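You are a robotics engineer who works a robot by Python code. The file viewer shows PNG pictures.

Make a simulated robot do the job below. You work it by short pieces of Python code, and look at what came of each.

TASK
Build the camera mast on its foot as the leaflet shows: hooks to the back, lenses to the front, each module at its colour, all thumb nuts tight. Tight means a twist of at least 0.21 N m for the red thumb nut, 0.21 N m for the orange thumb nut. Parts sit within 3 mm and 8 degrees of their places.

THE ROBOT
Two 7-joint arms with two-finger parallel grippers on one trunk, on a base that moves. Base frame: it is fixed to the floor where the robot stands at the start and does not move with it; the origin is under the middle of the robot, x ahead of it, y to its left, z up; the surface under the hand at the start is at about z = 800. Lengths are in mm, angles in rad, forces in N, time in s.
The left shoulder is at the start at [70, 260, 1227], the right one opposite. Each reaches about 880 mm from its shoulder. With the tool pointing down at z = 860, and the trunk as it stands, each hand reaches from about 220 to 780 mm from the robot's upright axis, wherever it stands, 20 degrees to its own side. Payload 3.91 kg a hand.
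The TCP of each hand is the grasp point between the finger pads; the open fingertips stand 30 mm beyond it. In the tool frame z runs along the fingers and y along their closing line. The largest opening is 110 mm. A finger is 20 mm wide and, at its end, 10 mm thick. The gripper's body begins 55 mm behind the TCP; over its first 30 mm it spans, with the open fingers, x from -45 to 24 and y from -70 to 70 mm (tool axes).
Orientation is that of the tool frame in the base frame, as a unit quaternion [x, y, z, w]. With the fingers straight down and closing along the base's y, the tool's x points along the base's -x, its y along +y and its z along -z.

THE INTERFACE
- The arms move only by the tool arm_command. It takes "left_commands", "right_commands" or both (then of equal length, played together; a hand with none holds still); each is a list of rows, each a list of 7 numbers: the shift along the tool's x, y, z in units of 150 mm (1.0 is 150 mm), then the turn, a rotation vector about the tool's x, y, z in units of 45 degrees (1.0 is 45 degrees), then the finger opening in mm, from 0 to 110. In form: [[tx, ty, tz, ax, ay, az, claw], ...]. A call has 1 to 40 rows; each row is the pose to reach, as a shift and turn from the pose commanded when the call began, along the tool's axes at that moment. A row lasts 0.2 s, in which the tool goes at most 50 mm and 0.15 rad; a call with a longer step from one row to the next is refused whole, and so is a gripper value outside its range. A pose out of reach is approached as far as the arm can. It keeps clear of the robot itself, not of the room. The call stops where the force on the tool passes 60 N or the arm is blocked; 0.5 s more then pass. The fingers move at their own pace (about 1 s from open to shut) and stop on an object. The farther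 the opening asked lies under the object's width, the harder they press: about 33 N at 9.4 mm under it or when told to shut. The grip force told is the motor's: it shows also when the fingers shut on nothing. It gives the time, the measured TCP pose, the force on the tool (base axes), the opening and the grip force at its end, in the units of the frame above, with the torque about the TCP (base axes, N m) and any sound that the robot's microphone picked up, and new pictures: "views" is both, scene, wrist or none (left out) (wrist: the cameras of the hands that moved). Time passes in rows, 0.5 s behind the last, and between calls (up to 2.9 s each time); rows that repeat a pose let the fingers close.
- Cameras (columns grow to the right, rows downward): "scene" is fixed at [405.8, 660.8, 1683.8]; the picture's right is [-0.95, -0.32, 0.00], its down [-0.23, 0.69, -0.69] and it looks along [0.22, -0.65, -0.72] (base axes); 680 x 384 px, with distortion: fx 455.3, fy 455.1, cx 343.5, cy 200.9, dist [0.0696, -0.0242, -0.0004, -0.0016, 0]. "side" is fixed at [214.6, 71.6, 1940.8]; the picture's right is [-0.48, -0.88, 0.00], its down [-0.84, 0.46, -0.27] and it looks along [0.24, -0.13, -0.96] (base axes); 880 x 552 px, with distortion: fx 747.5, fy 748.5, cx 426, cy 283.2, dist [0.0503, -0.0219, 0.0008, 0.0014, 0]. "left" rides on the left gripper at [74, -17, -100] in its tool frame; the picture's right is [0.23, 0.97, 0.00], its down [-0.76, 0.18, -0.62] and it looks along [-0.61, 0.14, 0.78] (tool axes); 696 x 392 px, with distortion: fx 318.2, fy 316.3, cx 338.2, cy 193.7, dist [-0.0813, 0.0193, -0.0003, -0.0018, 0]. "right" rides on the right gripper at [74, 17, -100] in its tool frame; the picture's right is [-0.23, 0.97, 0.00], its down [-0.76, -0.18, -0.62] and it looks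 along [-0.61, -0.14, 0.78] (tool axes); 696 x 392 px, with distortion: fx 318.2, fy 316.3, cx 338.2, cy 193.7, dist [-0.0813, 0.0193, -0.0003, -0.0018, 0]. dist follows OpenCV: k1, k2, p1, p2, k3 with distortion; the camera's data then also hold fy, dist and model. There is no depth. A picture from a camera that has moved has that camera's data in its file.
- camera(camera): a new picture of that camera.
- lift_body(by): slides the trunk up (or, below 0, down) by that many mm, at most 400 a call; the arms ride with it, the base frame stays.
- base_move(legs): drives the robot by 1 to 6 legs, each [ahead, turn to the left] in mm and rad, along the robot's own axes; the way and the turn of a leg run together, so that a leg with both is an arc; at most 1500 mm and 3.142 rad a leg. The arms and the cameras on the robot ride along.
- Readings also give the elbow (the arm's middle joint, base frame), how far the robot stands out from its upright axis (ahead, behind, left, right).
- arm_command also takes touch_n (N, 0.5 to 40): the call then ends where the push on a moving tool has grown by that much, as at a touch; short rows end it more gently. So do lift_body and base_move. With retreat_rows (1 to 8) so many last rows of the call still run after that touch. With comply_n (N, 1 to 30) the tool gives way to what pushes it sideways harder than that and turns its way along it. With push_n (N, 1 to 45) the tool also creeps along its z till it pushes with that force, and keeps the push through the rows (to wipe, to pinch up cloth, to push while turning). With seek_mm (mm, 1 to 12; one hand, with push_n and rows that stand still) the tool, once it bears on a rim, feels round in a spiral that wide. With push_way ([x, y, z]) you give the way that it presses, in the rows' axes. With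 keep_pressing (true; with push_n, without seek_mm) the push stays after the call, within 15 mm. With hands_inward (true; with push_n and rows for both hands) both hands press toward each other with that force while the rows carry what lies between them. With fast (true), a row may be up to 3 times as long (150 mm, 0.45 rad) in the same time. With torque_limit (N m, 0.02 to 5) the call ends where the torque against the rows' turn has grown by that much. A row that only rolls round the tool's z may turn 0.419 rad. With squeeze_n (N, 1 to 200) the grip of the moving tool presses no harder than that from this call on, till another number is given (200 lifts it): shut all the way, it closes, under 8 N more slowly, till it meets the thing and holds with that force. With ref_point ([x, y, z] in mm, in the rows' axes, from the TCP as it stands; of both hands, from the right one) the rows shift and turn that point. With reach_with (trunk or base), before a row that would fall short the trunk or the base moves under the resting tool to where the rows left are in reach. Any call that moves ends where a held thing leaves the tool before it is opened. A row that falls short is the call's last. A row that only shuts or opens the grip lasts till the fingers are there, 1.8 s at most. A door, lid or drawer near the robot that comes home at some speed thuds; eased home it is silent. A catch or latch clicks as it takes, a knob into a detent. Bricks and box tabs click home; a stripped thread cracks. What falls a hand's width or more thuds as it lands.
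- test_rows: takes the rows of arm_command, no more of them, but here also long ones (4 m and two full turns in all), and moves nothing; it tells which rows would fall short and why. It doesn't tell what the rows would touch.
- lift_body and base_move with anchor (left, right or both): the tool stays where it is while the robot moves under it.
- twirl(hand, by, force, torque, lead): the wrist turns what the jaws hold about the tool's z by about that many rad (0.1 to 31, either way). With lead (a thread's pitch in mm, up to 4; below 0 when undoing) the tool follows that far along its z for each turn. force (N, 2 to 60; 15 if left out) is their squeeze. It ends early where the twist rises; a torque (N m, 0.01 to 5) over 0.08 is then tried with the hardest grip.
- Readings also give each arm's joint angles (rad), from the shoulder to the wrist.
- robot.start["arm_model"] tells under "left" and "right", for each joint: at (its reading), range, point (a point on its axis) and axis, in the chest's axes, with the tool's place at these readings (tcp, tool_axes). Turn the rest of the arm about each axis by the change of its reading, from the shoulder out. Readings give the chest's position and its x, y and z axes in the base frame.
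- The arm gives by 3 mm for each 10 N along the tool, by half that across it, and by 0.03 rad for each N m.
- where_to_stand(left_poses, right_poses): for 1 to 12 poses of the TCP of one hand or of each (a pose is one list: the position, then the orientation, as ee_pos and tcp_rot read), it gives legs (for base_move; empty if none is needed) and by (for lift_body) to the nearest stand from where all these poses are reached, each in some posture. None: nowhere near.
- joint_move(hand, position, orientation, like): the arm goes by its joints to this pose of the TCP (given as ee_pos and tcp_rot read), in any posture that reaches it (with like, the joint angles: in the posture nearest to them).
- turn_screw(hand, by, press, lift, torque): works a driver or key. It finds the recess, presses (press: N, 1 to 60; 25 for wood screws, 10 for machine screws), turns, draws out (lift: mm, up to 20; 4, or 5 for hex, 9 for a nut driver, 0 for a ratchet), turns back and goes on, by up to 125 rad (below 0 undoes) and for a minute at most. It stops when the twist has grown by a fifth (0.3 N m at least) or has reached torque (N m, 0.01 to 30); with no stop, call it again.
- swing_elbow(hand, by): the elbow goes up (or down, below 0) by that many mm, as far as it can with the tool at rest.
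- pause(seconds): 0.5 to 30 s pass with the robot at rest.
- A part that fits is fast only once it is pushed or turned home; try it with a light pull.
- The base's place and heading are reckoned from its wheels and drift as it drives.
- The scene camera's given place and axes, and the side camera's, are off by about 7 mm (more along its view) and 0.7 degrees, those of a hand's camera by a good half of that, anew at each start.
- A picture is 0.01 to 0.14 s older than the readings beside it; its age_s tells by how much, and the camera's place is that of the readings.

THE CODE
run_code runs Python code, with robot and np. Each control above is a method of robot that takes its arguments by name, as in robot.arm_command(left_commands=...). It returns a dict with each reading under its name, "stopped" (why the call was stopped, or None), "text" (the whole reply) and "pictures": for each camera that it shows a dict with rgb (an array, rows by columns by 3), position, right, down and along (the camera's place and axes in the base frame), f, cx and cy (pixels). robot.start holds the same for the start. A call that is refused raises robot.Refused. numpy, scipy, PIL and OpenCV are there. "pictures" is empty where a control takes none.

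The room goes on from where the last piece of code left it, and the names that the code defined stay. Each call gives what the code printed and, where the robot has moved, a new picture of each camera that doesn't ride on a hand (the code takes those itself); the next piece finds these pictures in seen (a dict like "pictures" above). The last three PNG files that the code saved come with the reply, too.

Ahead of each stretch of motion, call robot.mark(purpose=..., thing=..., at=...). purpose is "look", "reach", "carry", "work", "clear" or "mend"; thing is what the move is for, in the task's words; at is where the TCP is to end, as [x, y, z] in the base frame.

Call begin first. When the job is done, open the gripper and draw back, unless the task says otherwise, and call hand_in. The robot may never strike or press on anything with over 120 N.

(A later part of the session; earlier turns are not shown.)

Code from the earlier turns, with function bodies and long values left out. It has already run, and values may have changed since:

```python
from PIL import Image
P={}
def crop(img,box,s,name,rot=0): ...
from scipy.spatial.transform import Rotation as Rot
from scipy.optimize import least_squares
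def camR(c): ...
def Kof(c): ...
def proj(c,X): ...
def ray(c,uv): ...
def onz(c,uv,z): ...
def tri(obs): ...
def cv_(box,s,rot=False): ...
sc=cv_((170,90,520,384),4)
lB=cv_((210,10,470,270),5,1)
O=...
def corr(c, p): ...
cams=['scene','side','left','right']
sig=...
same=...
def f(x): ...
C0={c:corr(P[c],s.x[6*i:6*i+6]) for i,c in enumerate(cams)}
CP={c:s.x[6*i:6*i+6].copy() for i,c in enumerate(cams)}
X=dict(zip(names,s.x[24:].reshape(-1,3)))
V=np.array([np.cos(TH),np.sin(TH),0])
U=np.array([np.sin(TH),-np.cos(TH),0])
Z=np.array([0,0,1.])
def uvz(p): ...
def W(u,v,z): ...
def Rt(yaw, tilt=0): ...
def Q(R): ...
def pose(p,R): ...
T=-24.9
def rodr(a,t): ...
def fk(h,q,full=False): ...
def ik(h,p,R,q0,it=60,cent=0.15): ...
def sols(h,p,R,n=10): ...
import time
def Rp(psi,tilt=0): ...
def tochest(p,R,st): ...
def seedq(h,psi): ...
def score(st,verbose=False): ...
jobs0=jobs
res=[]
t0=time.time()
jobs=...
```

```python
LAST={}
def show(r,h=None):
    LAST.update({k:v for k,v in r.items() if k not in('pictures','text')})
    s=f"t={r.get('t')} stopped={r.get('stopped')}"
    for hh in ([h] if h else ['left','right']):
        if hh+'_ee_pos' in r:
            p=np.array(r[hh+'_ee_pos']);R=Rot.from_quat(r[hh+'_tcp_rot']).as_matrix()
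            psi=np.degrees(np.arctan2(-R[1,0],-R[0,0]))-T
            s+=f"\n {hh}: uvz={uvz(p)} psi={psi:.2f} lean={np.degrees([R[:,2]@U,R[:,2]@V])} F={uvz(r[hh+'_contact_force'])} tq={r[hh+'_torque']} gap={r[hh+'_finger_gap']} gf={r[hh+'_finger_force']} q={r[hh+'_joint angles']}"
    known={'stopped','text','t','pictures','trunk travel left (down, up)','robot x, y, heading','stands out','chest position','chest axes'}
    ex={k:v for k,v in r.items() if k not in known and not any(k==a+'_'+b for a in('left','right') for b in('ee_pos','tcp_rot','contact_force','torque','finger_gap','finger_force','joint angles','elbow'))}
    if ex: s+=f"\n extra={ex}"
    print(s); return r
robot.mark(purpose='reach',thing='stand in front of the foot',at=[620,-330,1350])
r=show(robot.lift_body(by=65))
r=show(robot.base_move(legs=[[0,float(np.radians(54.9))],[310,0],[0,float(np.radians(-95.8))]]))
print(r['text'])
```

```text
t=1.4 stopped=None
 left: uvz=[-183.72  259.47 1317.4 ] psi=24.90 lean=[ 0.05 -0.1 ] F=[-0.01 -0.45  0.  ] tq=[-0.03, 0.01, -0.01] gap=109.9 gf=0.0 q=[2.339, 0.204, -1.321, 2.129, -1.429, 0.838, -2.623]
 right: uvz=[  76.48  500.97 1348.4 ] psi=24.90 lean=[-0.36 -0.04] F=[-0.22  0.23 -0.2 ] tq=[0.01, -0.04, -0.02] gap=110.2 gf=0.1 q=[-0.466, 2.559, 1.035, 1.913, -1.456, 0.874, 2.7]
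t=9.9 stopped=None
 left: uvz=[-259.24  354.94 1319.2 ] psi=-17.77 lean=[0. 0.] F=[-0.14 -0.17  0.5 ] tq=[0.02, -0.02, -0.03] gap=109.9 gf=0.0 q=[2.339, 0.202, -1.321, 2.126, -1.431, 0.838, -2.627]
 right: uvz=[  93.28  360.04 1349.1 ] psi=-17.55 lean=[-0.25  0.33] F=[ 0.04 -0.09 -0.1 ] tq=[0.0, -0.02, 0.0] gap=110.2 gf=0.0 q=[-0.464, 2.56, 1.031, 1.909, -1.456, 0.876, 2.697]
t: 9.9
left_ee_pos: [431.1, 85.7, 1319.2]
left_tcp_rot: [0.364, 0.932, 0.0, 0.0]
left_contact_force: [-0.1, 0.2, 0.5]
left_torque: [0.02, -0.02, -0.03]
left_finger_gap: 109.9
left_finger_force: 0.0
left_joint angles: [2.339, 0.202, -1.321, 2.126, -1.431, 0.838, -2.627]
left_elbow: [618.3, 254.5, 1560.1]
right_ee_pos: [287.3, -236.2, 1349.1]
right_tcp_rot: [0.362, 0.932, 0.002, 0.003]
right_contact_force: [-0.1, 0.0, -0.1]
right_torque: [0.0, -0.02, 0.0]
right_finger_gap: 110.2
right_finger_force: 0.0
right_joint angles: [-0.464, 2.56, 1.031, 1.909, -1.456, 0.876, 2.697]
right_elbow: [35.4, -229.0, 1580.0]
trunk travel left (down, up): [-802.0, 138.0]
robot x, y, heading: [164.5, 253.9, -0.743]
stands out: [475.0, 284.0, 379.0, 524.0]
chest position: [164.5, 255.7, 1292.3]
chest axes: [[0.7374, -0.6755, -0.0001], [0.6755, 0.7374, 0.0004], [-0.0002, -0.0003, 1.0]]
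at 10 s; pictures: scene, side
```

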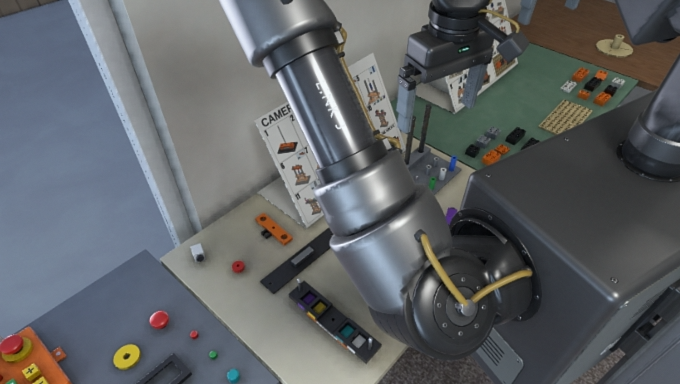

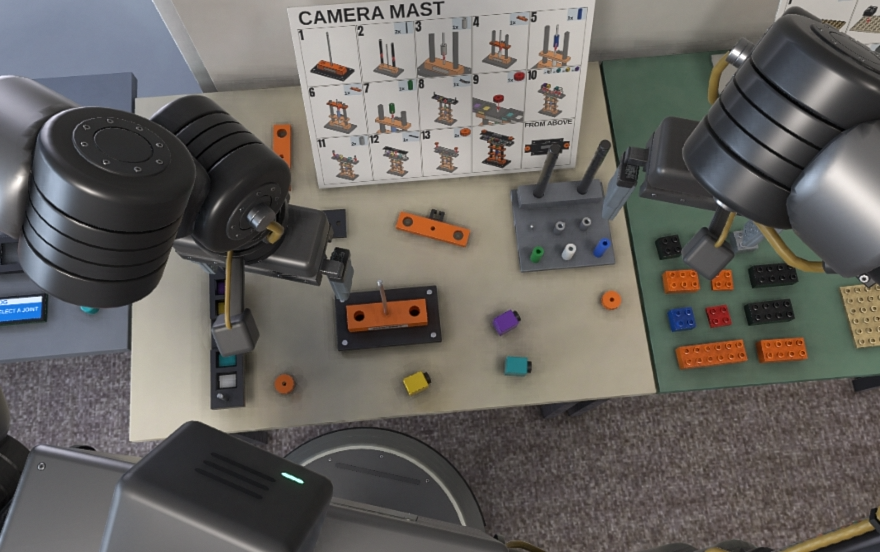

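```python
SHOT={}
def snap(h,name,save=True):
    r=robot.camera(camera=h); c=r['pictures'][h]; c=dict(c); c['hand']=h
    if h+'_ee_pos' in r: c['p']=np.array(r[h+'_ee_pos']);c['R']=Rot.from_quat(r[h+'_tcp_rot']).as_matrix()
    SHOT[name]=c
    if save: Image.fromarray(c['rgb']).resize((1392,784),Image.LANCZOS).save(name+'.png')
    return r
r=snap('left','L1');print(r.keys());r=snap('right','R1')
for n in ['L1','R1']: print({k:v for k,v in SHOT[n].items() if k!='rgb'})
for i in range(3):
    r=robot.camera(camera='right');print(r['pictures']['right']['position'],r['pictures']['right']['along']*1000,r.get('right_ee_pos'),r.get('t'))
```

```text
dict_keys(['stopped', 'text', 'taken', 'pictures'])
{'position': array([ 366.2,  123.6, 1421.1]), 'right': array([ 0.49,  0.87, -0.  ]), 'down': array([ 0.68, -0.38,  0.62]), 'along': array([ 0.54, -0.31, -0.78]), 'f': 318.2, 'cx': 338.2, 'cy': 193.7, 'fy': 316.3, 'dist': array([-0.08,  0.02, -0.  , -0.  ,  0.  ]), 'model': 'radial', 'age_s': 0.022, 'hand': 'left'}
{'position': array([ 243.7, -174.8, 1448.3]), 'right': array([0.83, 0.56, 0.01]), 'down': array([ 0.44, -0.65,  0.62]), 'along': array([ 0.36, -0.51, -0.78]), 'f': 318.2, 'cx': 338.2, 'cy': 193.7, 'fy': 316.3, 'dist': array([-0.08,  0.02, -0.  , -0.  ,  0.  ]), 'model': 'radial', 'age_s': 0.037, 'hand': 'right'}
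[ 243.7 -174.8 1448.3] [ 355.9 -512.9 -781.3] None None
[ 243.7 -174.8 1448.3] [ 355.9 -512.9 -781.3] None None
[ 243.7 -174.8 1448.3] [ 355.9 -512.9 -781.3] None None
at 10 s; pictures: L1.png, R1.png
```

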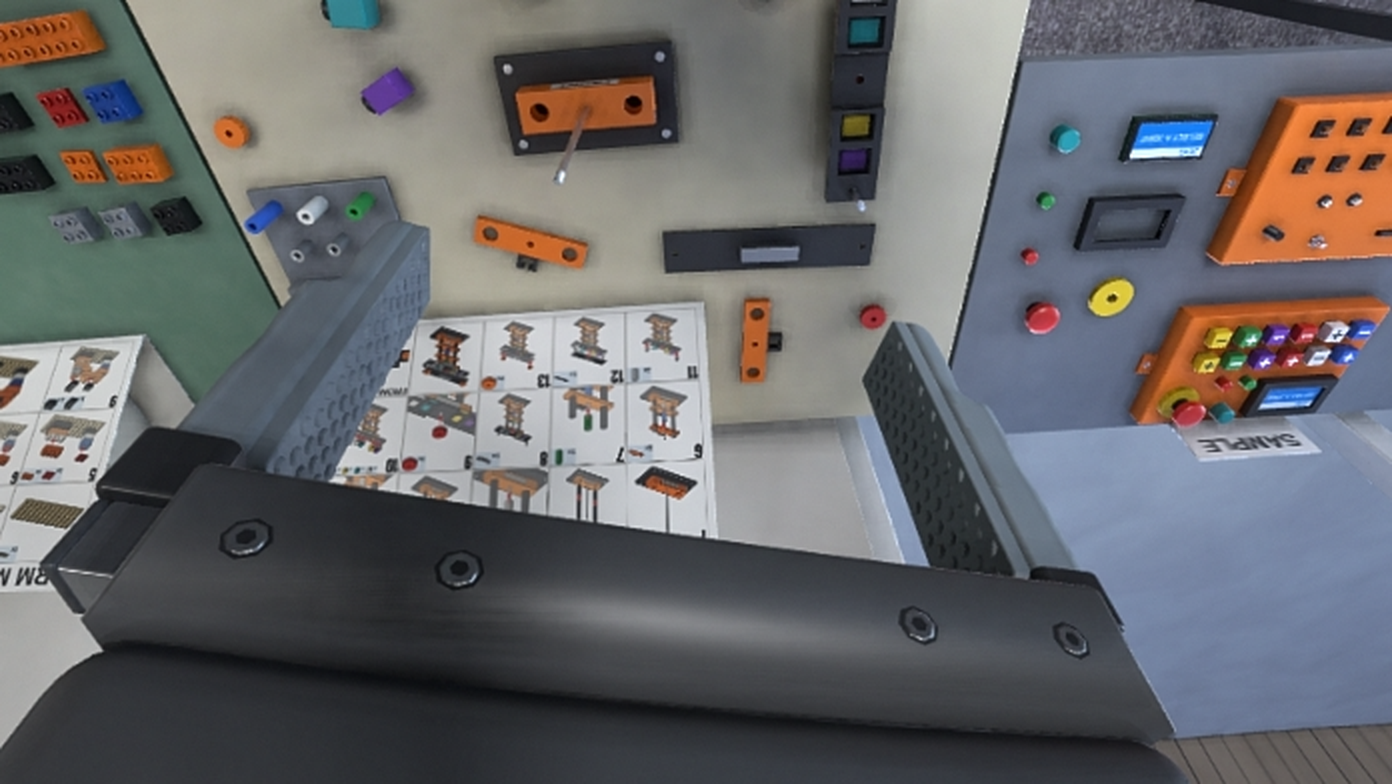

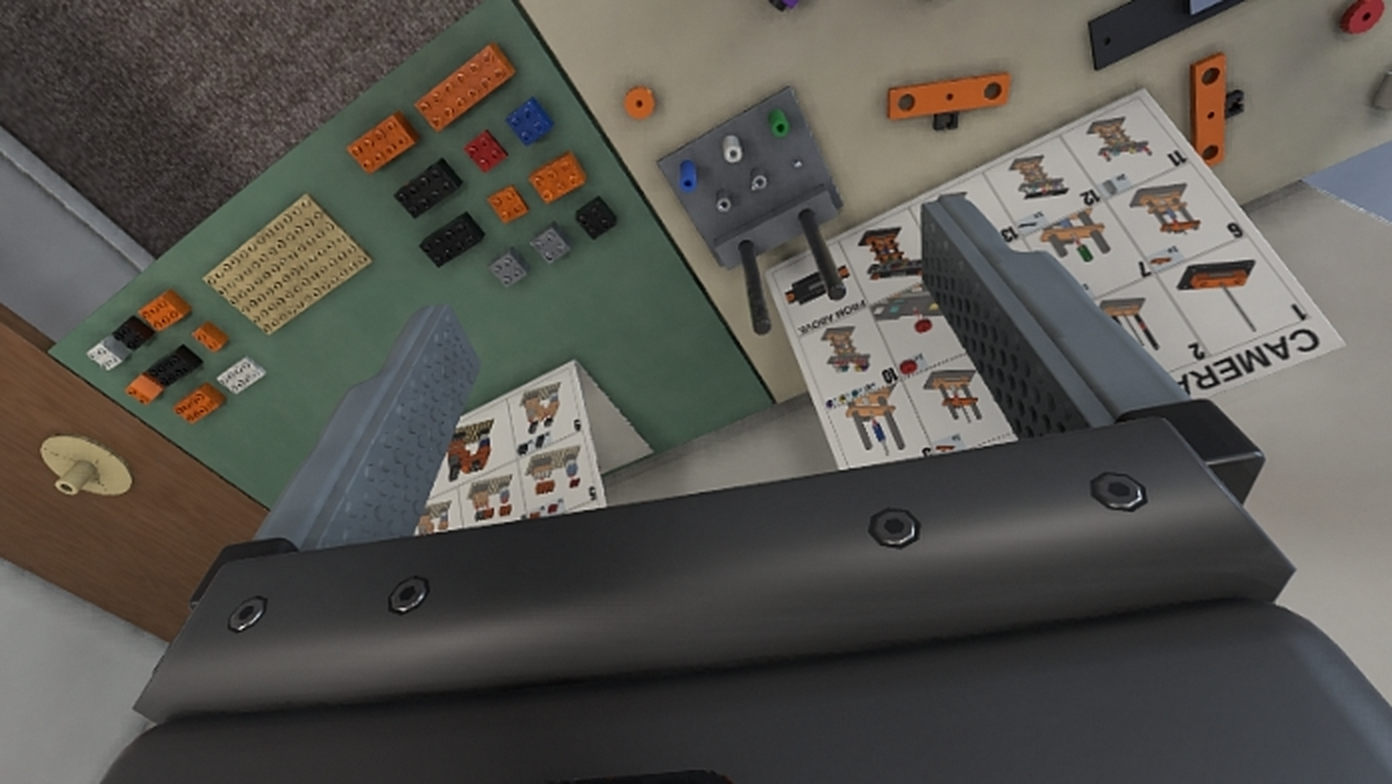

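```python
from scipy.ndimage import map_coordinates, gaussian_filter
from scipy.sparse import lil_matrix
for c,n in [('scene','SC'),('side','SD'),('left','L0'),('right','R0')]:
    SHOT[n]=dict(P[c]);SHOT[n]['hand']=c
OBS={}
for k,o in O.items():
    for c,uv in o.items(): OBS[({'scene':'SC','side':'SD','left':'L0','right':'R0'}[c],k)]=(np.array(uv),0.35)
def add(shot,d,f=lambda x,y:(x/2-0.5,y/2-0.5),s=0.4):
    for k,xy in d.items(): OBS[(shot,k)]=(np.array(f(*xy)),s)
add('L1',dict(rodtip=(559,179),sockL=(633,103),sockR=(539,112),scrFL=(660.5,57),scrFR=(507.5,69.5),scrBL=(667,133.5),scrBR=(523,144.5),or2=(229,132),c2a=(569.5,254.5),c2m=(529.5,244.5),c2b=(490,234),c1b=(757,314),c1m=(755,344),c1a=(753,372),red=(874,316),barM=(860,79),covR=(679,250),covL=(862,244),grey1=(333.5,247),grey2=(296,256)))
add('R1',dict(or2=(639,103),c2a=(992,90),c2m=(949.5,96.5),c2b=(906,103),c1b=(1210,76),c1m=(1211,114.5),c1a=(1212,151.5),covR=(1108,41),red=(1365,14),grey1=(758.5,182),grey2=(723.5,205),white=(732.5,155),green=(781,129),pole1=(835,292),pole2=(762,326)))
MOUNT={c:CP[c].copy() for c in cams}; ODO=np.zeros(3); SN={}
PTS={k:uvz(v) for k,v in X.items()}   # table frame
def apply_odo(c,o):
    Rz=Rot.from_euler('z',o[2]).as_matrix();c2=dict(c);p0=np.array([480,0,0.])
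    c2['position']=Rz@(c['position']-p0)+p0+np.r_[o[:2],0]
    for k in('right','down','along'): c2[k]=Rz@c[k]
    return c2
def getcam(n,mount=None,odo=None,sn=None):
    c=SHOT[n];h=c['hand']
    m=(mount or MOUNT)[h]; e=(SN if sn is None else sn).get(n)
    c=corr(c,m if e is None else m+e)
    if n in('SC','SD','L0','R0') or h in('scene','side'): c=apply_odo(c,ODO if odo is None else odo)
    return c
WM=np.array([U,V,Z])  # rows
SNS=np.array([.25,.25,.25,.001,.001,.001])
SAME=[g[:] for g in same]
EXTRA=[lambda X:(X['rodtip'][:2]-X['rodbase'][:2])/0.5]
def BA(verbose=True):
    global ODO
    shots=sorted({s for s,k in OBS}); hs=[s for s in shots if SHOT[s]['hand'] in('left','right')]
    pn=sorted({k for s,k in OBS})
    for k in pn:
        if k not in PTS: PTS[k]=uvz(tri([(getcam(s),OBS[(s,kk)][0]) for s,kk in OBS if kk==k])[0])
    by={s:[k for ss,k in OBS if ss==s] for s in shots}
    uvs={s:np.array([OBS[(s,k)][0] for k in by[s]]) for s in shots}; sg={s:np.array([OBS[(s,k)][1] for k in by[s]])[:,None] for s in shots}
    x0=np.r_[np.concatenate([MOUNT[c] for c in cams]),ODO,np.concatenate([SN.get(s,np.zeros(6)) for s in hs]),np.concatenate([PTS[k] for k in pn])]
    def un(x):
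        m={c:x[6*i:6*i+6] for i,c in enumerate(cams)};o=x[24:27];sn={s:x[27+6*i:33+6*i] for i,s in enumerate(hs)}
        return m,o,sn,dict(zip(pn,x[27+6*len(hs):].reshape(-1,3)))
    def f(x):
        m,o,sn,Xx=un(x);r=[]
        for s in shots: r.append(((proj(getcam(s,m,o,sn),np.array([Xx[k] for k in by[s]])@WM)-uvs[s])/sg[s]).ravel())
        for c in cams: r.append(m[c]/sig[c])
        r.append(o/[15,15,.03])
        for s in hs: r.append(sn[s]/SNS)
        for g in SAME:
            z=np.array([Xx[k][2] for k in g if k in Xx]); 
            if len(z)>1: r.append((z-z.mean())/0.15)
        for e in EXTRA: r.append(np.atleast_1d(e(Xx)))
        return np.concatenate(r)
    s=least_squares(f,x0,loss='soft_l1',f_scale=1.5,x_scale='jac',max_nfev=25)
    m,o,sn,Xx=un(s.x);MOUNT.update({k:v.copy() for k,v in m.items()});ODO=o.copy();SN.update(sn);PTS.update(Xx)
    cov=np.linalg.inv(s.jac.T@s.jac);sd=np.sqrt(np.diag(cov));msd,osd,snsd,Xsd=un(sd)
    if verbose:
        for c in('left','right'): print(c,m[c][:3],np.degrees(m[c][3:]),'sd',msd[c][:3],np.degrees(msd[c][3:]))
        print('odo',o[:2],np.degrees(o[2]))
        for s_ in shots:
            e=proj(getcam(s_),np.array([Xx[k] for k in by[s_]])@WM)-uvs[s_]
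            bad=[(k,np.round(x,1).tolist()) for k,x in zip(by[s_],e) if np.abs(x).max()>0.9]
            print(s_,'rms %.2f'%np.sqrt((e**2).mean()),(sn[s_][:3],np.degrees(sn[s_][3:])) if s_ in sn else '',bad)
    return Xsd
t0=time.time();sd=BA();print(time.time()-t0)
for k in PTS: print(k,PTS[k],sd[k])
```

```text
left [ 0.84 -2.65 -2.2 ] [-0.5   0.25  0.31] sd [1.96 2.08 2.69] [0.13 0.16 0.16]
right [0.39 0.99 1.32] [-0.08  0.08 -0.  ] sd [2.13 2.03 2.8 ] [0.13 0.15 0.16]
odo [-18.73  -9.49] -1.8020133925131274
L0 rms 0.21 (array([-0.  ,  0.05, -0.07]), array([-0.02, -0.02, -0.01])) [('covL', [-0.1, 1.0])]
L1 rms 0.53 (array([ 0.01, -0.08,  0.06]), array([0.01, 0.03, 0.02])) [('covR', [-1.9, 1.5]), ('grey1', [0.1, 1.2])]
R0 rms 0.16 (array([-0.  , -0.05,  0.04]), array([ 0.01,  0.01, -0.01])) []
R1 rms 0.29 (array([ 0.  ,  0.06, -0.04]), array([-0.01, -0.  ,  0.01])) []
SC rms 0.21  []
SD rms 0.21  []
3.6103579998016357
rodtip [-179.81  424.2  1006.91] [2.06 2.46 3.66]
rodbase [-179.56  423.95  836.41] [2.15 2.53 4.68]
sockL [-221.17  423.46  836.38] [2.26 2.56 4.68]
sockR [-137.76  423.24  836.39] [2.16 2.57 4.68]
scrBL [-246.85  458.35  813.04] [2.37 2.65 4.85]
scrBR [-111.77  456.86  813.05] [2.17 2.65 4.85]
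scrFL [-247.59  390.92  813.04] [2.34 2.57 4.85]
scrFR [-112.    389.67  813.04] [2.16 2.56 4.86]
red [-463.17  680.02  816.44] [3.47 3.54 5.1 ]
or1 [-341.1   336.62  817.47] [2.68 2.61 4.93]
or2 [164.87 415.74 817.48] [2.9  2.82 4.94]
c1a [-326.52  750.21  812.29] [2.99 3.83 5.04]
c1m [-328.71  708.3   812.28] [2.93 3.62 5.04]
c1b [-330.88  667.45  812.25] [2.88 3.42 5.04]
c2a [-134.2   576.02  812.26] [2.28 2.99 5.04]
c2m [-95.54 560.78 812.27] [2.27 2.95 5.04]
c2b [-56.78 545.56 812.26] [2.27 2.91 5.04]
covL [-442.51  592.13  808.77] [3.28 3.14 5.02]
covR [-244.94  585.9   808.8 ] [2.48 3.01 5.02]
barM [-421.06  419.21  827.11] [2.99 2.64 4.8 ]
studP [-420.74  518.09  873.86] [3.04 2.83 4.49]
studW [-422.64  320.69  873.87] [2.95 2.58 4.49]
green [ 59.68 496.6  843.62] [2.47 2.87 4.91]
white [109.17 496.02 844.18] [2.66 2.93 4.95]
blue [158.71 495.66 855.47] [2.9  2.99 4.94]
grey1 [100.35 536.21 836.5 ] [2.66 3.05 5.04]
grey2 [141.8  539.21 836.51] [2.84 3.1  5.04]
peg [ 59.15 545.47 820.06] [2.53 3.06 5.15]
pole1 [ 75.99 595.95 985.86] [2.53 3.18 4.11]
pole2 [145.12 595.05 985.87] [2.79 3.23 4.12]
at 10 s; pictures: none, as the robot has not moved
```

```python
def cur(h):
    return uvz(LAST[h+'_ee_pos']),Rot.from_quat(LAST[h+'_tcp_rot']).as_matrix()
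def psi_of(h,R):
    a=np.degrees(np.arctan2(-R[1,0],-R[0,0]))-T
    return (a+40)%360-40 if h=='left' else -((-a+40)%360-40)
def mkrows(h,wps,gap=None,step=42,rstep=0.135,rad=35,ease=True,start=None,gap_at=(0,1),rot_at=(0,1),nmin=1):
    """wps: list of (u,v,z) ; last item may carry psi via end=(u,v,z,psi[,lean_u,lean_v]); corners rounded"""
    p0,R0=start if start else cur(h)
    ps0=psi_of(h,R0)
    end=wps[-1]; ps1=end[3] if len(end)>3 else None
    pts=[np.array(p0,float)]+[np.array(w[:3],float) for w in wps]
    dense=[pts[0]]
    for i in range(1,len(pts)-1):
        a,b,c=pts[i-1],pts[i],pts[i+1];la=np.linalg.norm(b-a);lc=np.linalg.norm(c-b)
        ra=min(rad,la*(1 if i==1 else .5)*0.999);rc=min(rad,lc*(1 if i==len(pts)-2 else .5)*0.999)
        s=b+(a-b)/la*ra;e=b+(c-b)/lc*rc
        for t in np.linspace(0,1,12): dense.append((1-t)**2*s+2*t*(1-t)*b+t*t*e)
    dense.append(pts[-1]);dense=np.array(dense)
    sl=np.r_[0,np.cumsum(np.linalg.norm(np.diff(dense,axis=0),axis=1)+1e-9)];Ltot=sl[-1]
    E0=Rot.from_matrix(R0@Rp(ps0).T).as_rotvec()   # lean at start (base axes)
    if ps1 is None: ps1=ps0;E1=E0
    else: E1=np.zeros(3) if len(end)<5 else np.radians(end[4])*(-V)*1+np.radians(end[5])*U
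    g0=LAST[h+'_finger_gap'] if gap is None or not isinstance(gap,tuple) else gap[0]
    g1=GAP[h] if gap is None else (gap[1] if isinstance(gap,tuple) else gap)
    if gap is None: g0=g1
    def sm(t,a,b): return np.clip((t-a)/(b-a),0,1)
    for n in range(nmin,41):
        t=np.arange(1,n+1)/n
        if ease and n>2:
            a=min(0.3,2.5/n); vmax=1/(1-a)
            s=np.where(t<a,vmax*t*t/(2*a),np.where(t>1-a,1-vmax*(1-t)**2/(2*a),vmax*(t-a/2)))
        else: s=t
        Pp=np.stack([np.interp(s*Ltot,sl,dense[:,k]) for k in range(3)],1)
        sr=sm(s,*rot_at)
        Rs=[Rot.from_rotvec(E0+(E1-E0)*x).as_matrix()@Rp(ps0+(ps1-ps0)*x) for x in sr]
        dp=np.linalg.norm(np.diff(np.vstack([p0,Pp]),axis=0),axis=1).max()
        RR=[R0]+Rs; dr=max(np.linalg.norm(Rot.from_matrix(RR[i].T@RR[i+1]).as_rotvec()) for i in range(n))
        if dp<=step and dr<=rstep: break
    else: raise Exception('too long')
    rows=[];prev=np.zeros(3)
    for p,R,x in zip(Pp,Rs,sm(s,*gap_at)):
        rv=Rot.from_matrix(R0.T@R).as_rotvec();nn=np.linalg.norm(rv)
        if nn>1e-6:
            alt=rv*(1-2*np.pi/nn)
            if np.linalg.norm(alt-prev)<np.linalg.norm(rv-prev): rv=alt
        prev=rv
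        rows.append([*map(float,R0.T@((p-p0)@WM)/150),*map(float,rv/(np.pi/4)),float(np.clip(g0+(g1-g0)*x,0,110))])
    return rows
GAP={'left':110,'right':110}
rowsL=mkrows('left',[(-430,560,1150,150)],gap=60)
print(len(rowsL));print(robot.test_rows(left_commands=rowsL)['text'])
def chest():
    return np.array(LAST['chest position']),np.array(LAST['chest axes']).T
def ikw(h,p,psi,q0=None):
    c,A=chest();return ik(h,A.T@(np.array(p)@WM-c),A.T@Rp(psi),seedq(h,psi) if q0 is None else q0)
qR,e,m=ikw('right',(76,596,1085),-120);print(qR,e,m)
q0=np.array(LAST['right_joint angles']);c,A=chest()
for t in np.linspace(0,1,11):
    p,R,pts,ax=fk('right',q0+(qR-q0)*t,True);print(uvz(c+A@p),uvz(A@R[:,2]),uvz(c+A@pts[3]))
rowsR=mkrows('right',[(76,596,1085,-120)],gap=45);print(robot.test_rows(right_commands=rowsR)['text'])
```

```text
25
every row is in reach
[ 1.9   0.2  -2.16  1.15 -1.21  0.51 -1.98] 2.692513152617658e-13 0.25168801817041975
[  93.02  359.68 1349.66] [-0.  0. -1.] [ 193.9   128.05 1580.89]
[ 207.56  320.29 1364.04] [-0.11  0.18 -0.98] [ 243.48   30.74 1553.29]
[ 295.5   272.67 1330.96] [-0.23  0.33 -0.92] [ 284.09  -42.65 1489.46]
[ 342.83  249.55 1256.45] [-0.36  0.45 -0.82] [ 315.13  -76.39 1403.06]
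[ 342.95  268.85 1165.61] [-0.51  0.49 -0.7 ] [ 335.28  -63.33 1313.83]
[ 298.82  325.01 1087.02] [-0.66  0.45 -0.61] [ 342.37   -7.07 1242.39]
[ 224.26  395.6  1036.84] [-0.76  0.32 -0.57] [ 333.83   79.14 1204.6 ]
[ 142.59  458.49 1014.16] [-0.77  0.15 -0.62] [ 307.56  176.27 1207.66]
[  80.58  506.61 1010.99] [-0.65 -0.01 -0.76] [ 262.7   264.65 1248.93]
[  57.94  548.88 1028.49] [-0.39 -0.07 -0.92] [ 200.24  328.63 1317.63]
[  76.03  596.04 1084.96] [ 0.  0. -1.] [ 122.94  359.41 1398.33]
right hand would fall short: row 4, 5, 6, 7, 8, 9, 10, 11, 12, 13, 14, 15, 16 (row 4: joint 2, 5, 7 at its end (1 is at the shoulder); short by 18.0 mm and 0.087 rad; another posture of the arm reaches the last pose; with reach_with the robot looks for a place from which the rows are in reach)
at 10 s; pictures: scene, side
```

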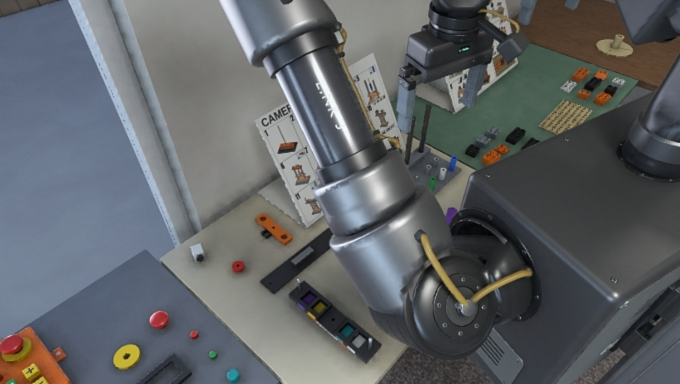

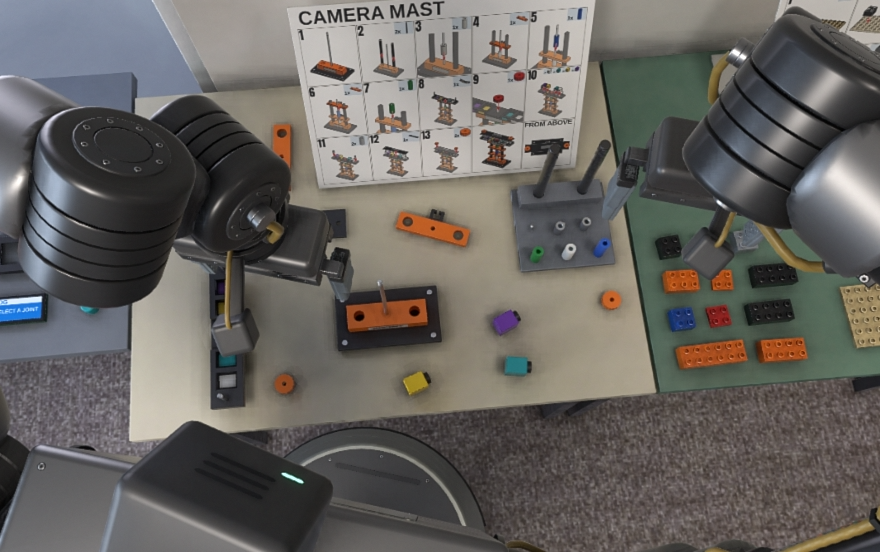

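```python
def go(h,rows,test=True,**kw):
    if test:
        tr=robot.test_rows(**{h+'_commands':rows})['text']
        if 'every row is in reach' not in tr: print('NOT RUN:',tr); return None
    r=robot.arm_command(**{h+'_commands':rows},**kw); GAP[h]=rows[-1][6]
    show(r,h); 
    lines=[l for l in r['text'].split('\n') if not any(l.startswith(k) for k in('t:','left_','right_','trunk','robot x','stands','chest'))]
    if lines: print(lines)
    return r
def mark(purpose,thing,p): robot.mark(purpose=purpose,thing=thing,at=[float(x) for x in np.array(p[:3],float)@WM])
mark('clear','room over the foot',(-405,575,1095))
r=go('left',mkrows('left',[(-405,575,1095,208,20,-14)]))
qR,e,m=ikw('right',(85,570,1160),-120);print(qR,e,m)
mark('reach','first pole',(85,570,1160))
try:
    r=show(robot.joint_move(hand='right',position=[float(x) for x in W(85,570,1160)],orientation=Q(Rp(-120)),like=[float(x) for x in qR]))
except robot.Refused as e: print('refused',e)
```

```text
t=16.7 stopped=None
 left: uvz=[-406.65  573.94 1095.6 ] psi=-154.15 lean=[ 19.36 -13.75] F=[-0.13  0.05  0.3 ] tq=[0.0, -0.03, 0.0] gap=109.9 gf=0.0 q=[1.826, 0.874, -1.778, 1.908, -1.199, 0.461, 0.34]
 extra={"left joints allow a turn about the tool's z of": [3.316, -2.618]}
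["left joints allow a turn about the tool's z of: [3.316, -2.618]"]
[ 2.09  0.24 -2.21  1.29 -1.24  0.62 -1.94] 2.9728599177293095e-13 0.23101504576266696
t=22.6 stopped=None
 left: uvz=[-406.33  574.2  1095.5 ] psi=-154.14 lean=[ 19.32 -13.65] F=[ 0.06  0.36 -0.9 ] tq=[-0.01, 0.03, 0.02] gap=109.9 gf=0.1 q=[1.82, 0.874, -1.782, 1.908, -1.196, 0.456, 0.337]
 right: uvz=[  85.69  569.96 1159.  ] psi=-119.93 lean=[ 0.16 -0.01] F=[0.  0.  0.1] tq=[0.01, 0.03, 0.03] gap=110.2 gf=0.0 q=[2.07, 0.251, -2.176, 1.278, -1.265, 0.593, -1.957]
at 23 s; pictures: scene, side
```

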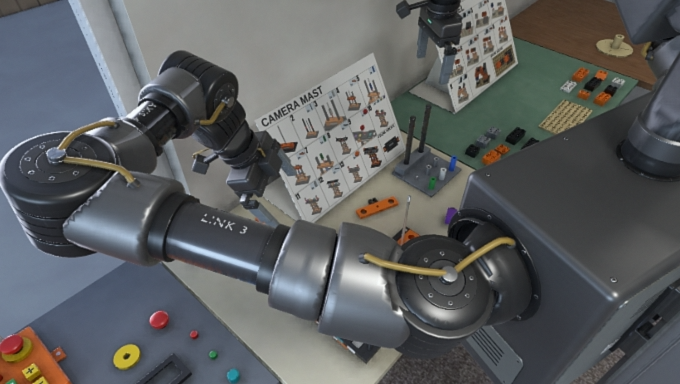

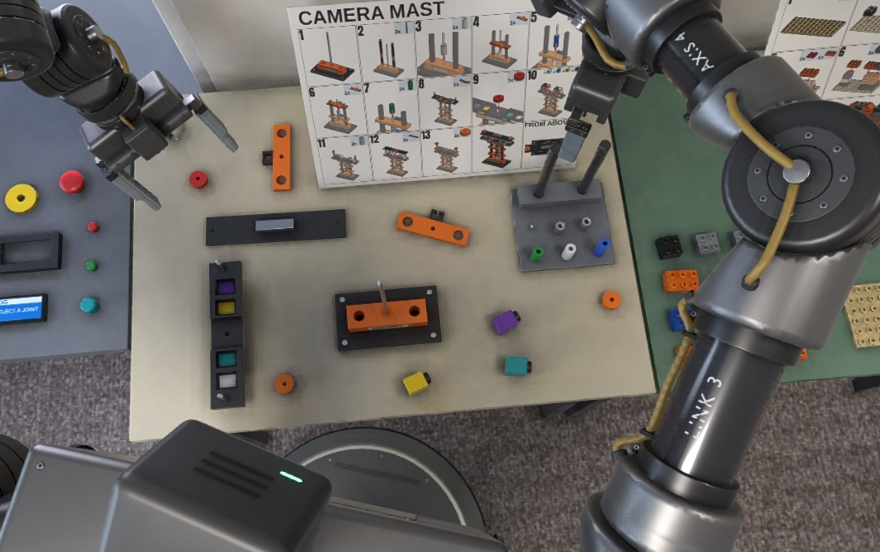

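```python
from PIL import ImageDraw
def view(n,box=None,s=2,name=None,pts=True,extra=None,grid=False):
    c=getcam(n);im=Image.fromarray(SHOT[n]['rgb'])
    if box is None: box=(0,0,im.width,im.height)
    im=im.crop(box).resize((int((box[2]-box[0])*s),int((box[3]-box[1])*s)),Image.LANCZOS);d=ImageDraw.Draw(im)
    allp=dict(PTS) if pts else {}
    if extra: allp.update(extra)
    for k,p in allp.items():
        w=np.array(p)@WM
        if (w-c['position'])@c['along']<20: continue
        dd=(w-c['position']);
        if dd@c['along']/np.linalg.norm(dd)<0.5: continue
        x,y=(proj(c,w)[0]+0.5-box[:2])*s
        d.line([x-3,y,x+3,y],fill=(0,255,255));d.line([x,y-3,x,y+3],fill=(0,255,255))
    im.save((name or n)+'.png')
snap('left','L2',False);snap('right','R2',False);view('L2');view('R2')
```

```text
at 23 s; pictures: L2.png, R2.png
```

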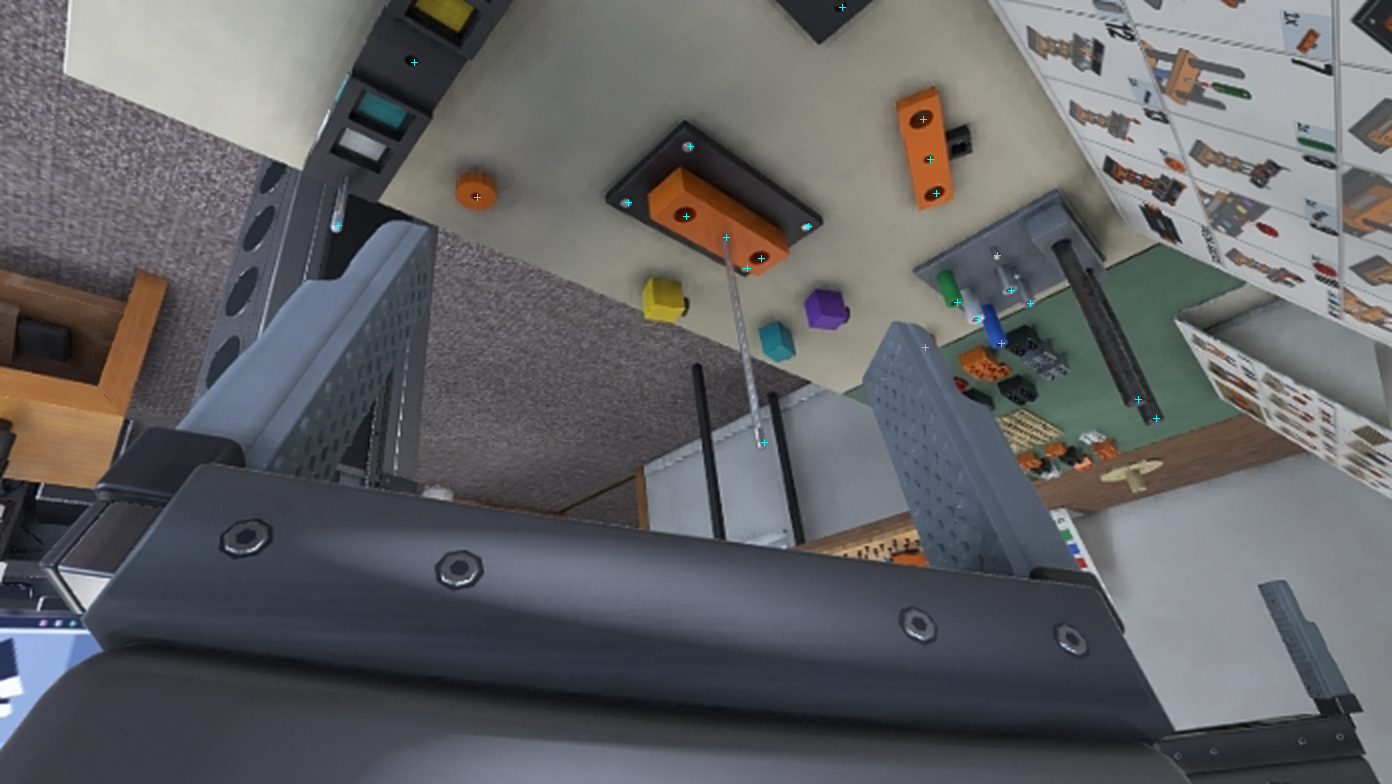

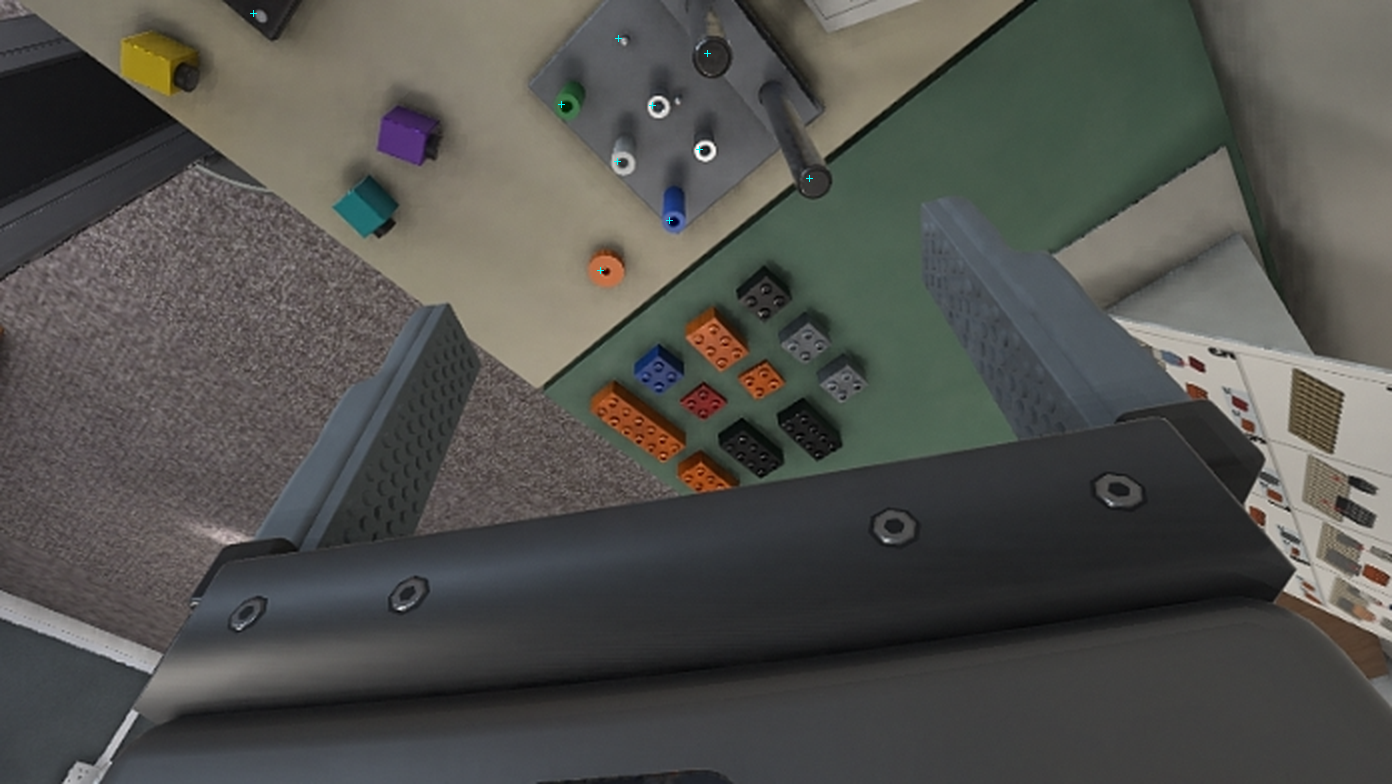

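```python
from scipy.optimize import minimize
def simg(n,sg=0.6):
    c=SHOT[n]
    if c.get('_sg')!=sg: c['_s']=np.stack([gaussian_filter(c['rgb'][...,k].astype(float),sg) for k in range(3)],-1);c['_sg']=sg
    return c['_s']
def samp(n,cam,Puvz):
    sh=Puvz.shape[:-1];px=proj(cam,Puvz.reshape(-1,3)@WM);I=simg(n)
    return np.stack([map_coordinates(I[...,k],[px[:,1],px[:,0]],order=1,mode='nearest') for k in range(3)],-1).reshape(*sh,3)
def fitcirc(n,p,r,search=2.5,fixr=False,arc=None,cam=None,sign=0):
    cam=cam or getcam(n);p=np.array(p,float)
    mmpx=np.linalg.norm(p@WM-cam['position'])/cam['f']
    a=np.linspace(0,2*np.pi,48,endpoint=False) if arc is None else np.radians(np.linspace(*arc,40))
    D=np.stack([np.cos(a),np.sin(a),0*a],1);h=0.6*mmpx
    def sc_(x):
        c=np.r_[x[:2],p[2]];rr=r if fixr else x[2]
        I=samp(n,cam,np.stack([c+D*(rr+h),c+D*(rr-h)]));g=I[0]-I[1]
        m=np.linalg.norm(g,axis=1)
        if sign: m=m*(np.sign(g.sum(1))==sign)
        return -np.mean(np.sqrt(m+1))
    best=min(((sc_([p[0]+i,p[1]+j,r]),i,j) for i in np.arange(-search,search+.01,mmpx*.6) for j in np.arange(-search,search+.01,mmpx*.6)))
    x0=np.array([p[0]+best[1],p[1]+best[2],r])
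    s=minimize(sc_,x0,method='Nelder-Mead',options=dict(xatol=.01,fatol=1e-4,initial_simplex=np.vstack([x0,x0+np.eye(3)*.4*mmpx])))
    c=np.r_[s.x[:2],p[2]];return c,(r if fixr else s.x[2]),-s.fun,proj(cam,c@WM)[0]
RAD=dict(sockL=8.5,sockR=8.5,scrBL=4.3,scrBR=4.3,scrFL=4.3,scrFR=4.3,c1a=8.5,c1b=8.5,c2a=8.5,c2b=8.5,c1m=3.5,c2m=3.5,or1=3,or2=3,red=3,green=3.5,white=3.5,blue=3.5,grey1=3.5,grey2=3.5,pole1=8,pole2=8,covL=3.5,covR=3.5,barM=3.5)
def auto(n,ks,search=3,s=0.25,shift=(0,0,0)):
    for k in ks:
        c,r,q,px=fitcirc(n,PTS[k]+shift,RAD[k],search)
        OBS[(n,k)]=(px,s);print(n,k,'d',(c-PTS[k])[:2],'r %.2f q %.1f'%(r,q),(px+.5)*2)
auto('R2',['green','white','blue','grey1','grey2','or2','pole1','pole2','scrFR'],shift=(-1,2,0))
auto('L2',['sockL','sockR','scrBL','scrFL','scrBR','c2a','c2m','c2b','or1','barM','covR'],search=2)
add('R2',dict(peg=(624,41)));add('L2',dict(rodtip=(761,442),studW=(336,227)),s=0.8)
sd=BA()
for k in PTS: print(k,PTS[k],sd[k])
```

```text
R2 green d [3.18 1.15] r 3.57 q 8.6 [566.61 106.65]
R2 white d [3.1  1.63] r 3.46 q 11.0 [622.98 163.12]
R2 blue d [3.09 1.38] r 3.38 q 9.4 [673.81 221.86]
R2 grey1 d [3.05 1.98] r 3.72 q 12.5 [658.25 106.63]
R2 grey2 d [3.25 1.91] r 3.56 q 13.9 [705.09 150.9 ]
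R2 or2 d [3.74 2.29] r 2.99 q 9.5 [605.98 271.91]
R2 pole1 d [2.74 0.44] r 7.92 q 7.0 [712.66  57.72]
R2 pole2 d [1.2  0.15] r 8.07 q 4.6 [811.06 180.54]
R2 scrFR d [4.24 1.42] r 3.51 q 10.1 [261.01  16.59]
L2 sockL d [-1.88  0.03] r 7.93 q 7.3 [685.01 215.01]
L2 sockR d [-2.24 -0.59] r 7.91 q 7.5 [759.36 257.92]
L2 scrBL d [-1.39 -0.86] r 3.94 q 8.4 [687.97 146.74]
L2 scrFL d [-1.24 -1.52] r 3.80 q 8.4 [625.58 203.41]
L2 scrBR d [-1.11 -1.18] r 3.63 q 10.4 [806.15 227.04]
L2 c2a d [-1.37 -0.82] r 8.05 q 8.4 [921.2  119.44]
L2 c2m d [-1.26 -1.02] r 3.26 q 8.1 [928.29 159.23]
L2 c2b d [-1.66 -0.96] r 7.99 q 8.2 [934.39 193.37]
L2 or1 d [-1.67 -0.07] r 2.81 q 7.0 [475.51 196.58]
L2 barM d [-1.65  0.01] r 3.27 q 6.3 [411.77  61.02]
L2 covR d [ 0.01 -1.23] r 2.16 q 5.0 [840.69   8.88]
left [ 1.53 -4.27 -2.7 ] [-0.5   0.22  0.29] sd [0.91 1.77 1.74] [0.09 0.09 0.09]
right [-0.01  0.58 -0.09] [-0.1  -0.08 -0.06] sd [0.65 1.44 1.96] [0.08 0.08 0.09]
odo [-19.12  -8.77] -1.8043184408957447
L0 rms 0.22 (array([ 0.  ,  0.06, -0.07]), array([-0.01, -0.04,  0.01])) [('covL', [-0.2, 1.1])]
L1 rms 0.57 (array([ 0.  , -0.06,  0.04]), array([0.  , 0.02, 0.02])) [('covR', [-2.2, 1.6]), ('grey1', [0.2, 1.2])]
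L2 rms 0.15 (array([ 0.01, -0.02,  0.02]), array([-0.  ,  0.03, -0.02])) []
R0 rms 0.20 (array([-0.01, -0.08,  0.09]), array([ 0.  ,  0.01, -0.03])) []
R1 rms 0.28 (array([ 0.01,  0.07, -0.05]), array([-0.02,  0.02,  0.01])) []
R2 rms 0.12 (array([-0.  ,  0.02, -0.04]), array([ 0.01, -0.04,  0.01])) []
SC rms 0.22  []
SD rms 0.23  []
rodtip [-179.97  423.13 1004.89] [0.5  0.59 2.18]
rodbase [-179.63  423.03  832.94] [0.58 0.65 2.17]
sockL [-221.33  422.81  832.89] [0.56 0.65 2.17]
sockR [-137.56  422.35  832.91] [0.57 0.61 2.17]
scrBL [-247.09  457.65  810.05] [0.55 0.66 2.16]
scrBR [-111.29  456.04  810.09] [0.51 0.58 2.16]
scrFL [-247.88  389.53  810.1 ] [0.61 0.72 2.16]
scrFR [-111.67  388.39  810.08] [0.57 0.65 2.16]
red [-464.26  680.61  812.9 ] [0.95 1.12 2.4 ]
or1 [-341.89  335.41  813.78] [0.71 0.87 2.18]
or2 [167.33 414.97 813.77] [0.67 0.63 2.19]
c1a [-326.93  751.    808.99] [0.82 1.01 2.2 ]
c1m [-329.13  708.88  808.97] [0.76 0.96 2.2 ]
c1b [-331.34  667.82  808.95] [0.75 0.92 2.2 ]
c2a [-133.79  576.01  808.96] [0.51 0.61 2.19]
c2m [-94.91 560.59 808.98] [0.53 0.6  2.2 ]
c2b [-56.05 545.32 808.95] [0.52 0.59 2.2 ]
covL [-443.3   591.92  806.17] [0.84 0.99 2.2 ]
covR [-244.61  585.66  806.25] [0.57 0.68 2.19]
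barM [-422.36  418.51  823.26] [0.7  0.85 2.17]
studP [-421.63  517.66  871.08] [0.83 0.92 2.23]
studW [-423.65  319.25  871.11] [0.82 0.95 2.23]
green [ 60.98 495.99 840.66] [0.49 0.55 2.25]
white [110.92 495.62 840.71] [0.53 0.56 2.27]
blue [160.8  495.13 852.31] [0.61 0.6  2.29]
grey1 [102.18 536.4  832.43] [0.52 0.56 2.27]
grey2 [144.09 539.38 832.45] [0.58 0.59 2.27]
peg [ 60.75 545.6  816.1 ] [0.54 0.61 2.35]
pole1 [ 77.41 595.89 983.75] [0.47 0.58 2.22]
pole2 [146.09 594.74 983.76] [0.58 0.61 2.22]
at 23 s; pictures: none, as the robot has not moved
```

```python
mark('reach','first pole',(77.4,595.9,974))
r=go('right',mkrows('right',[(77.4,595.9,1050),(77.4,595.9,974,-120)],gap=40,gap_at=(0,.6),step=32),touch_n=None) if False else go('right',mkrows('right',[(77.4,595.9,1050),(77.4,595.9,974,-120)],gap=40,gap_at=(0,.6),step=30))
snap('right','R3',False);view('R3')
```

```text
t=24.9 stopped=None
 right: uvz=[ 76.58 596.71 975.6 ] psi=-119.93 lean=[-0.41 -0.06] F=[-0.56  0.73  0.5 ] tq=[0.01, 0.02, -0.03] gap=40.1 gf=0.0 q=[1.714, 0.19, -2.192, 1.107, -1.08, 0.384, -1.957]
 extra={"right joints allow a turn about the tool's z of": [5.236, -1.222]}
["right joints allow a turn about the tool's z of: [5.236, -1.222]"]
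at 25 s; pictures: scene, side, R3.png
```

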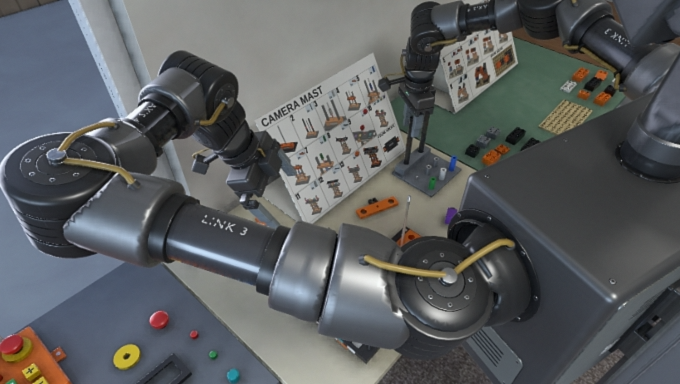

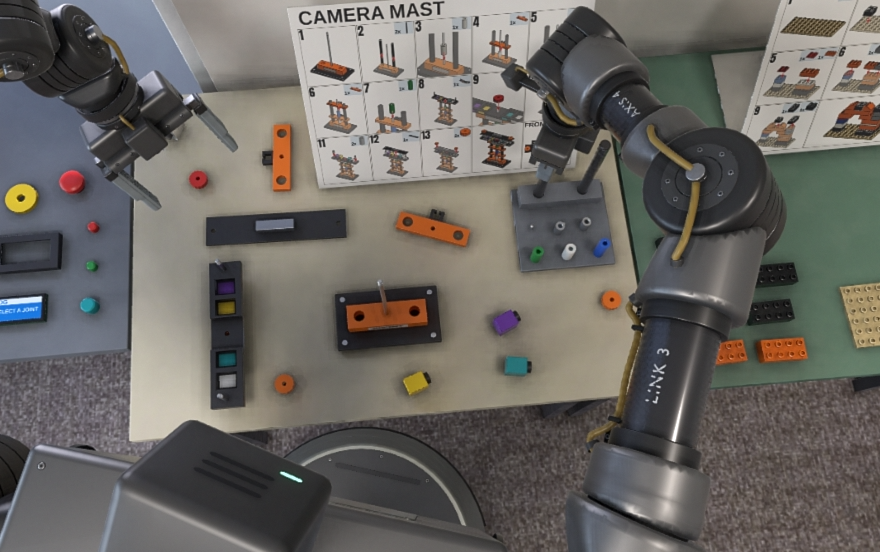

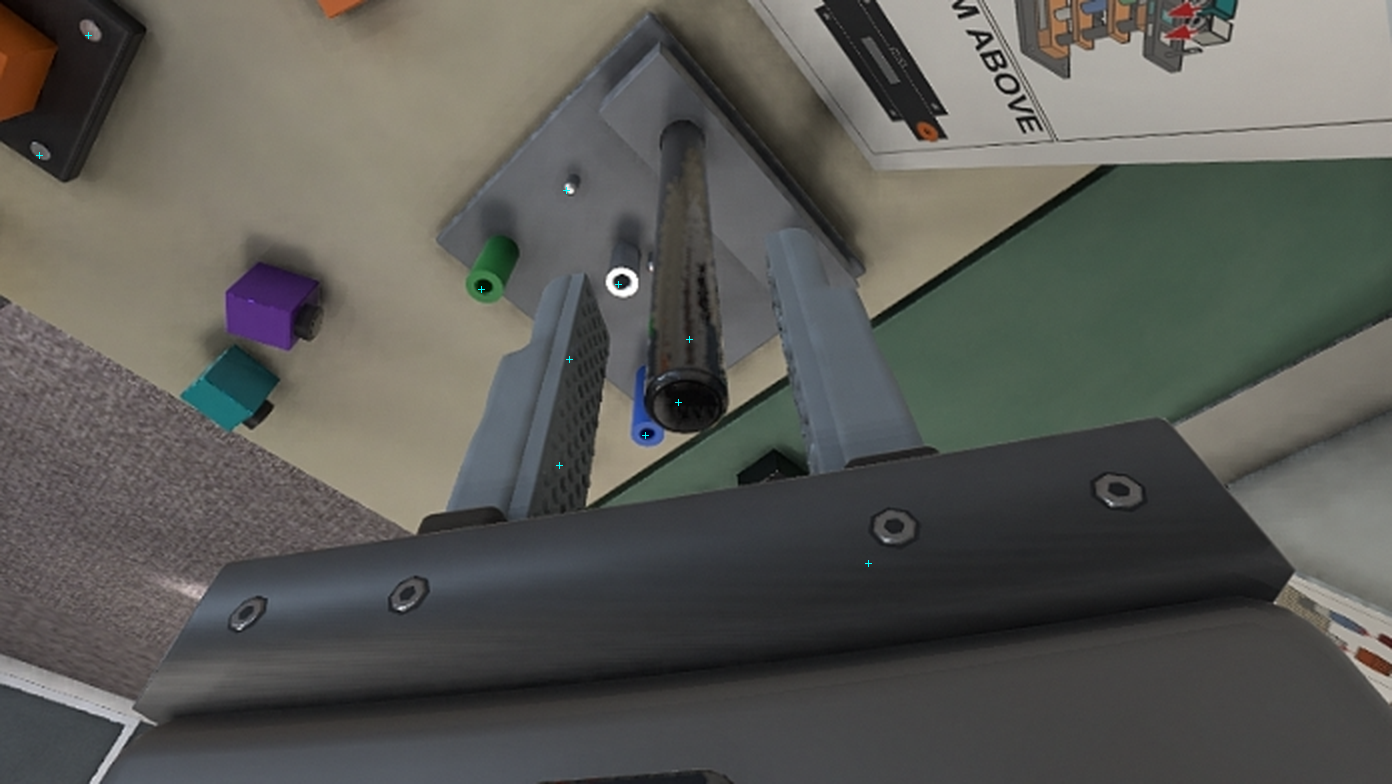

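```python
SHOT['R3']['gap']=40.1
auto('R3',['green','blue','grey1','scrFR','scrBR'],search=2.5)
c,r,q,px=fitcirc('R3',PTS['pole1']+(1,1,0),6.5,2);print(c,r,q,(px+.5)*2)
crop(SHOT['R3']['rgb'],(240,90,460,250),7,'a.png')
crop(SHOT['R2']['rgb'],(180,130,260,210),10,'b.png')
crop(SHOT['R2']['rgb'],(440,85,530,165),10,'c.png')
```

```text
R3 green d [-0.2   1.99] r 3.50 q 8.2 [484.01 286.29]
R3 blue d [-0.25  1.68] r 3.44 q 8.5 [647.13 433.57]
R3 grey1 d [-0.13  2.  ] r 3.72 q 13.6 [621.89 281.72]
R3 scrFR d [-0.35  2.17] r 3.82 q 9.2 [ 40.34 151.31]
R3 scrBR d [0.05 2.51] r 3.73 q 10.0 [90.52 30.67]
[ 79.44 596.46 983.75] 6.661326719521268 5.479575117718466 [688.03 407.21]
at 25 s; pictures: a.png, b.png, c.png
```

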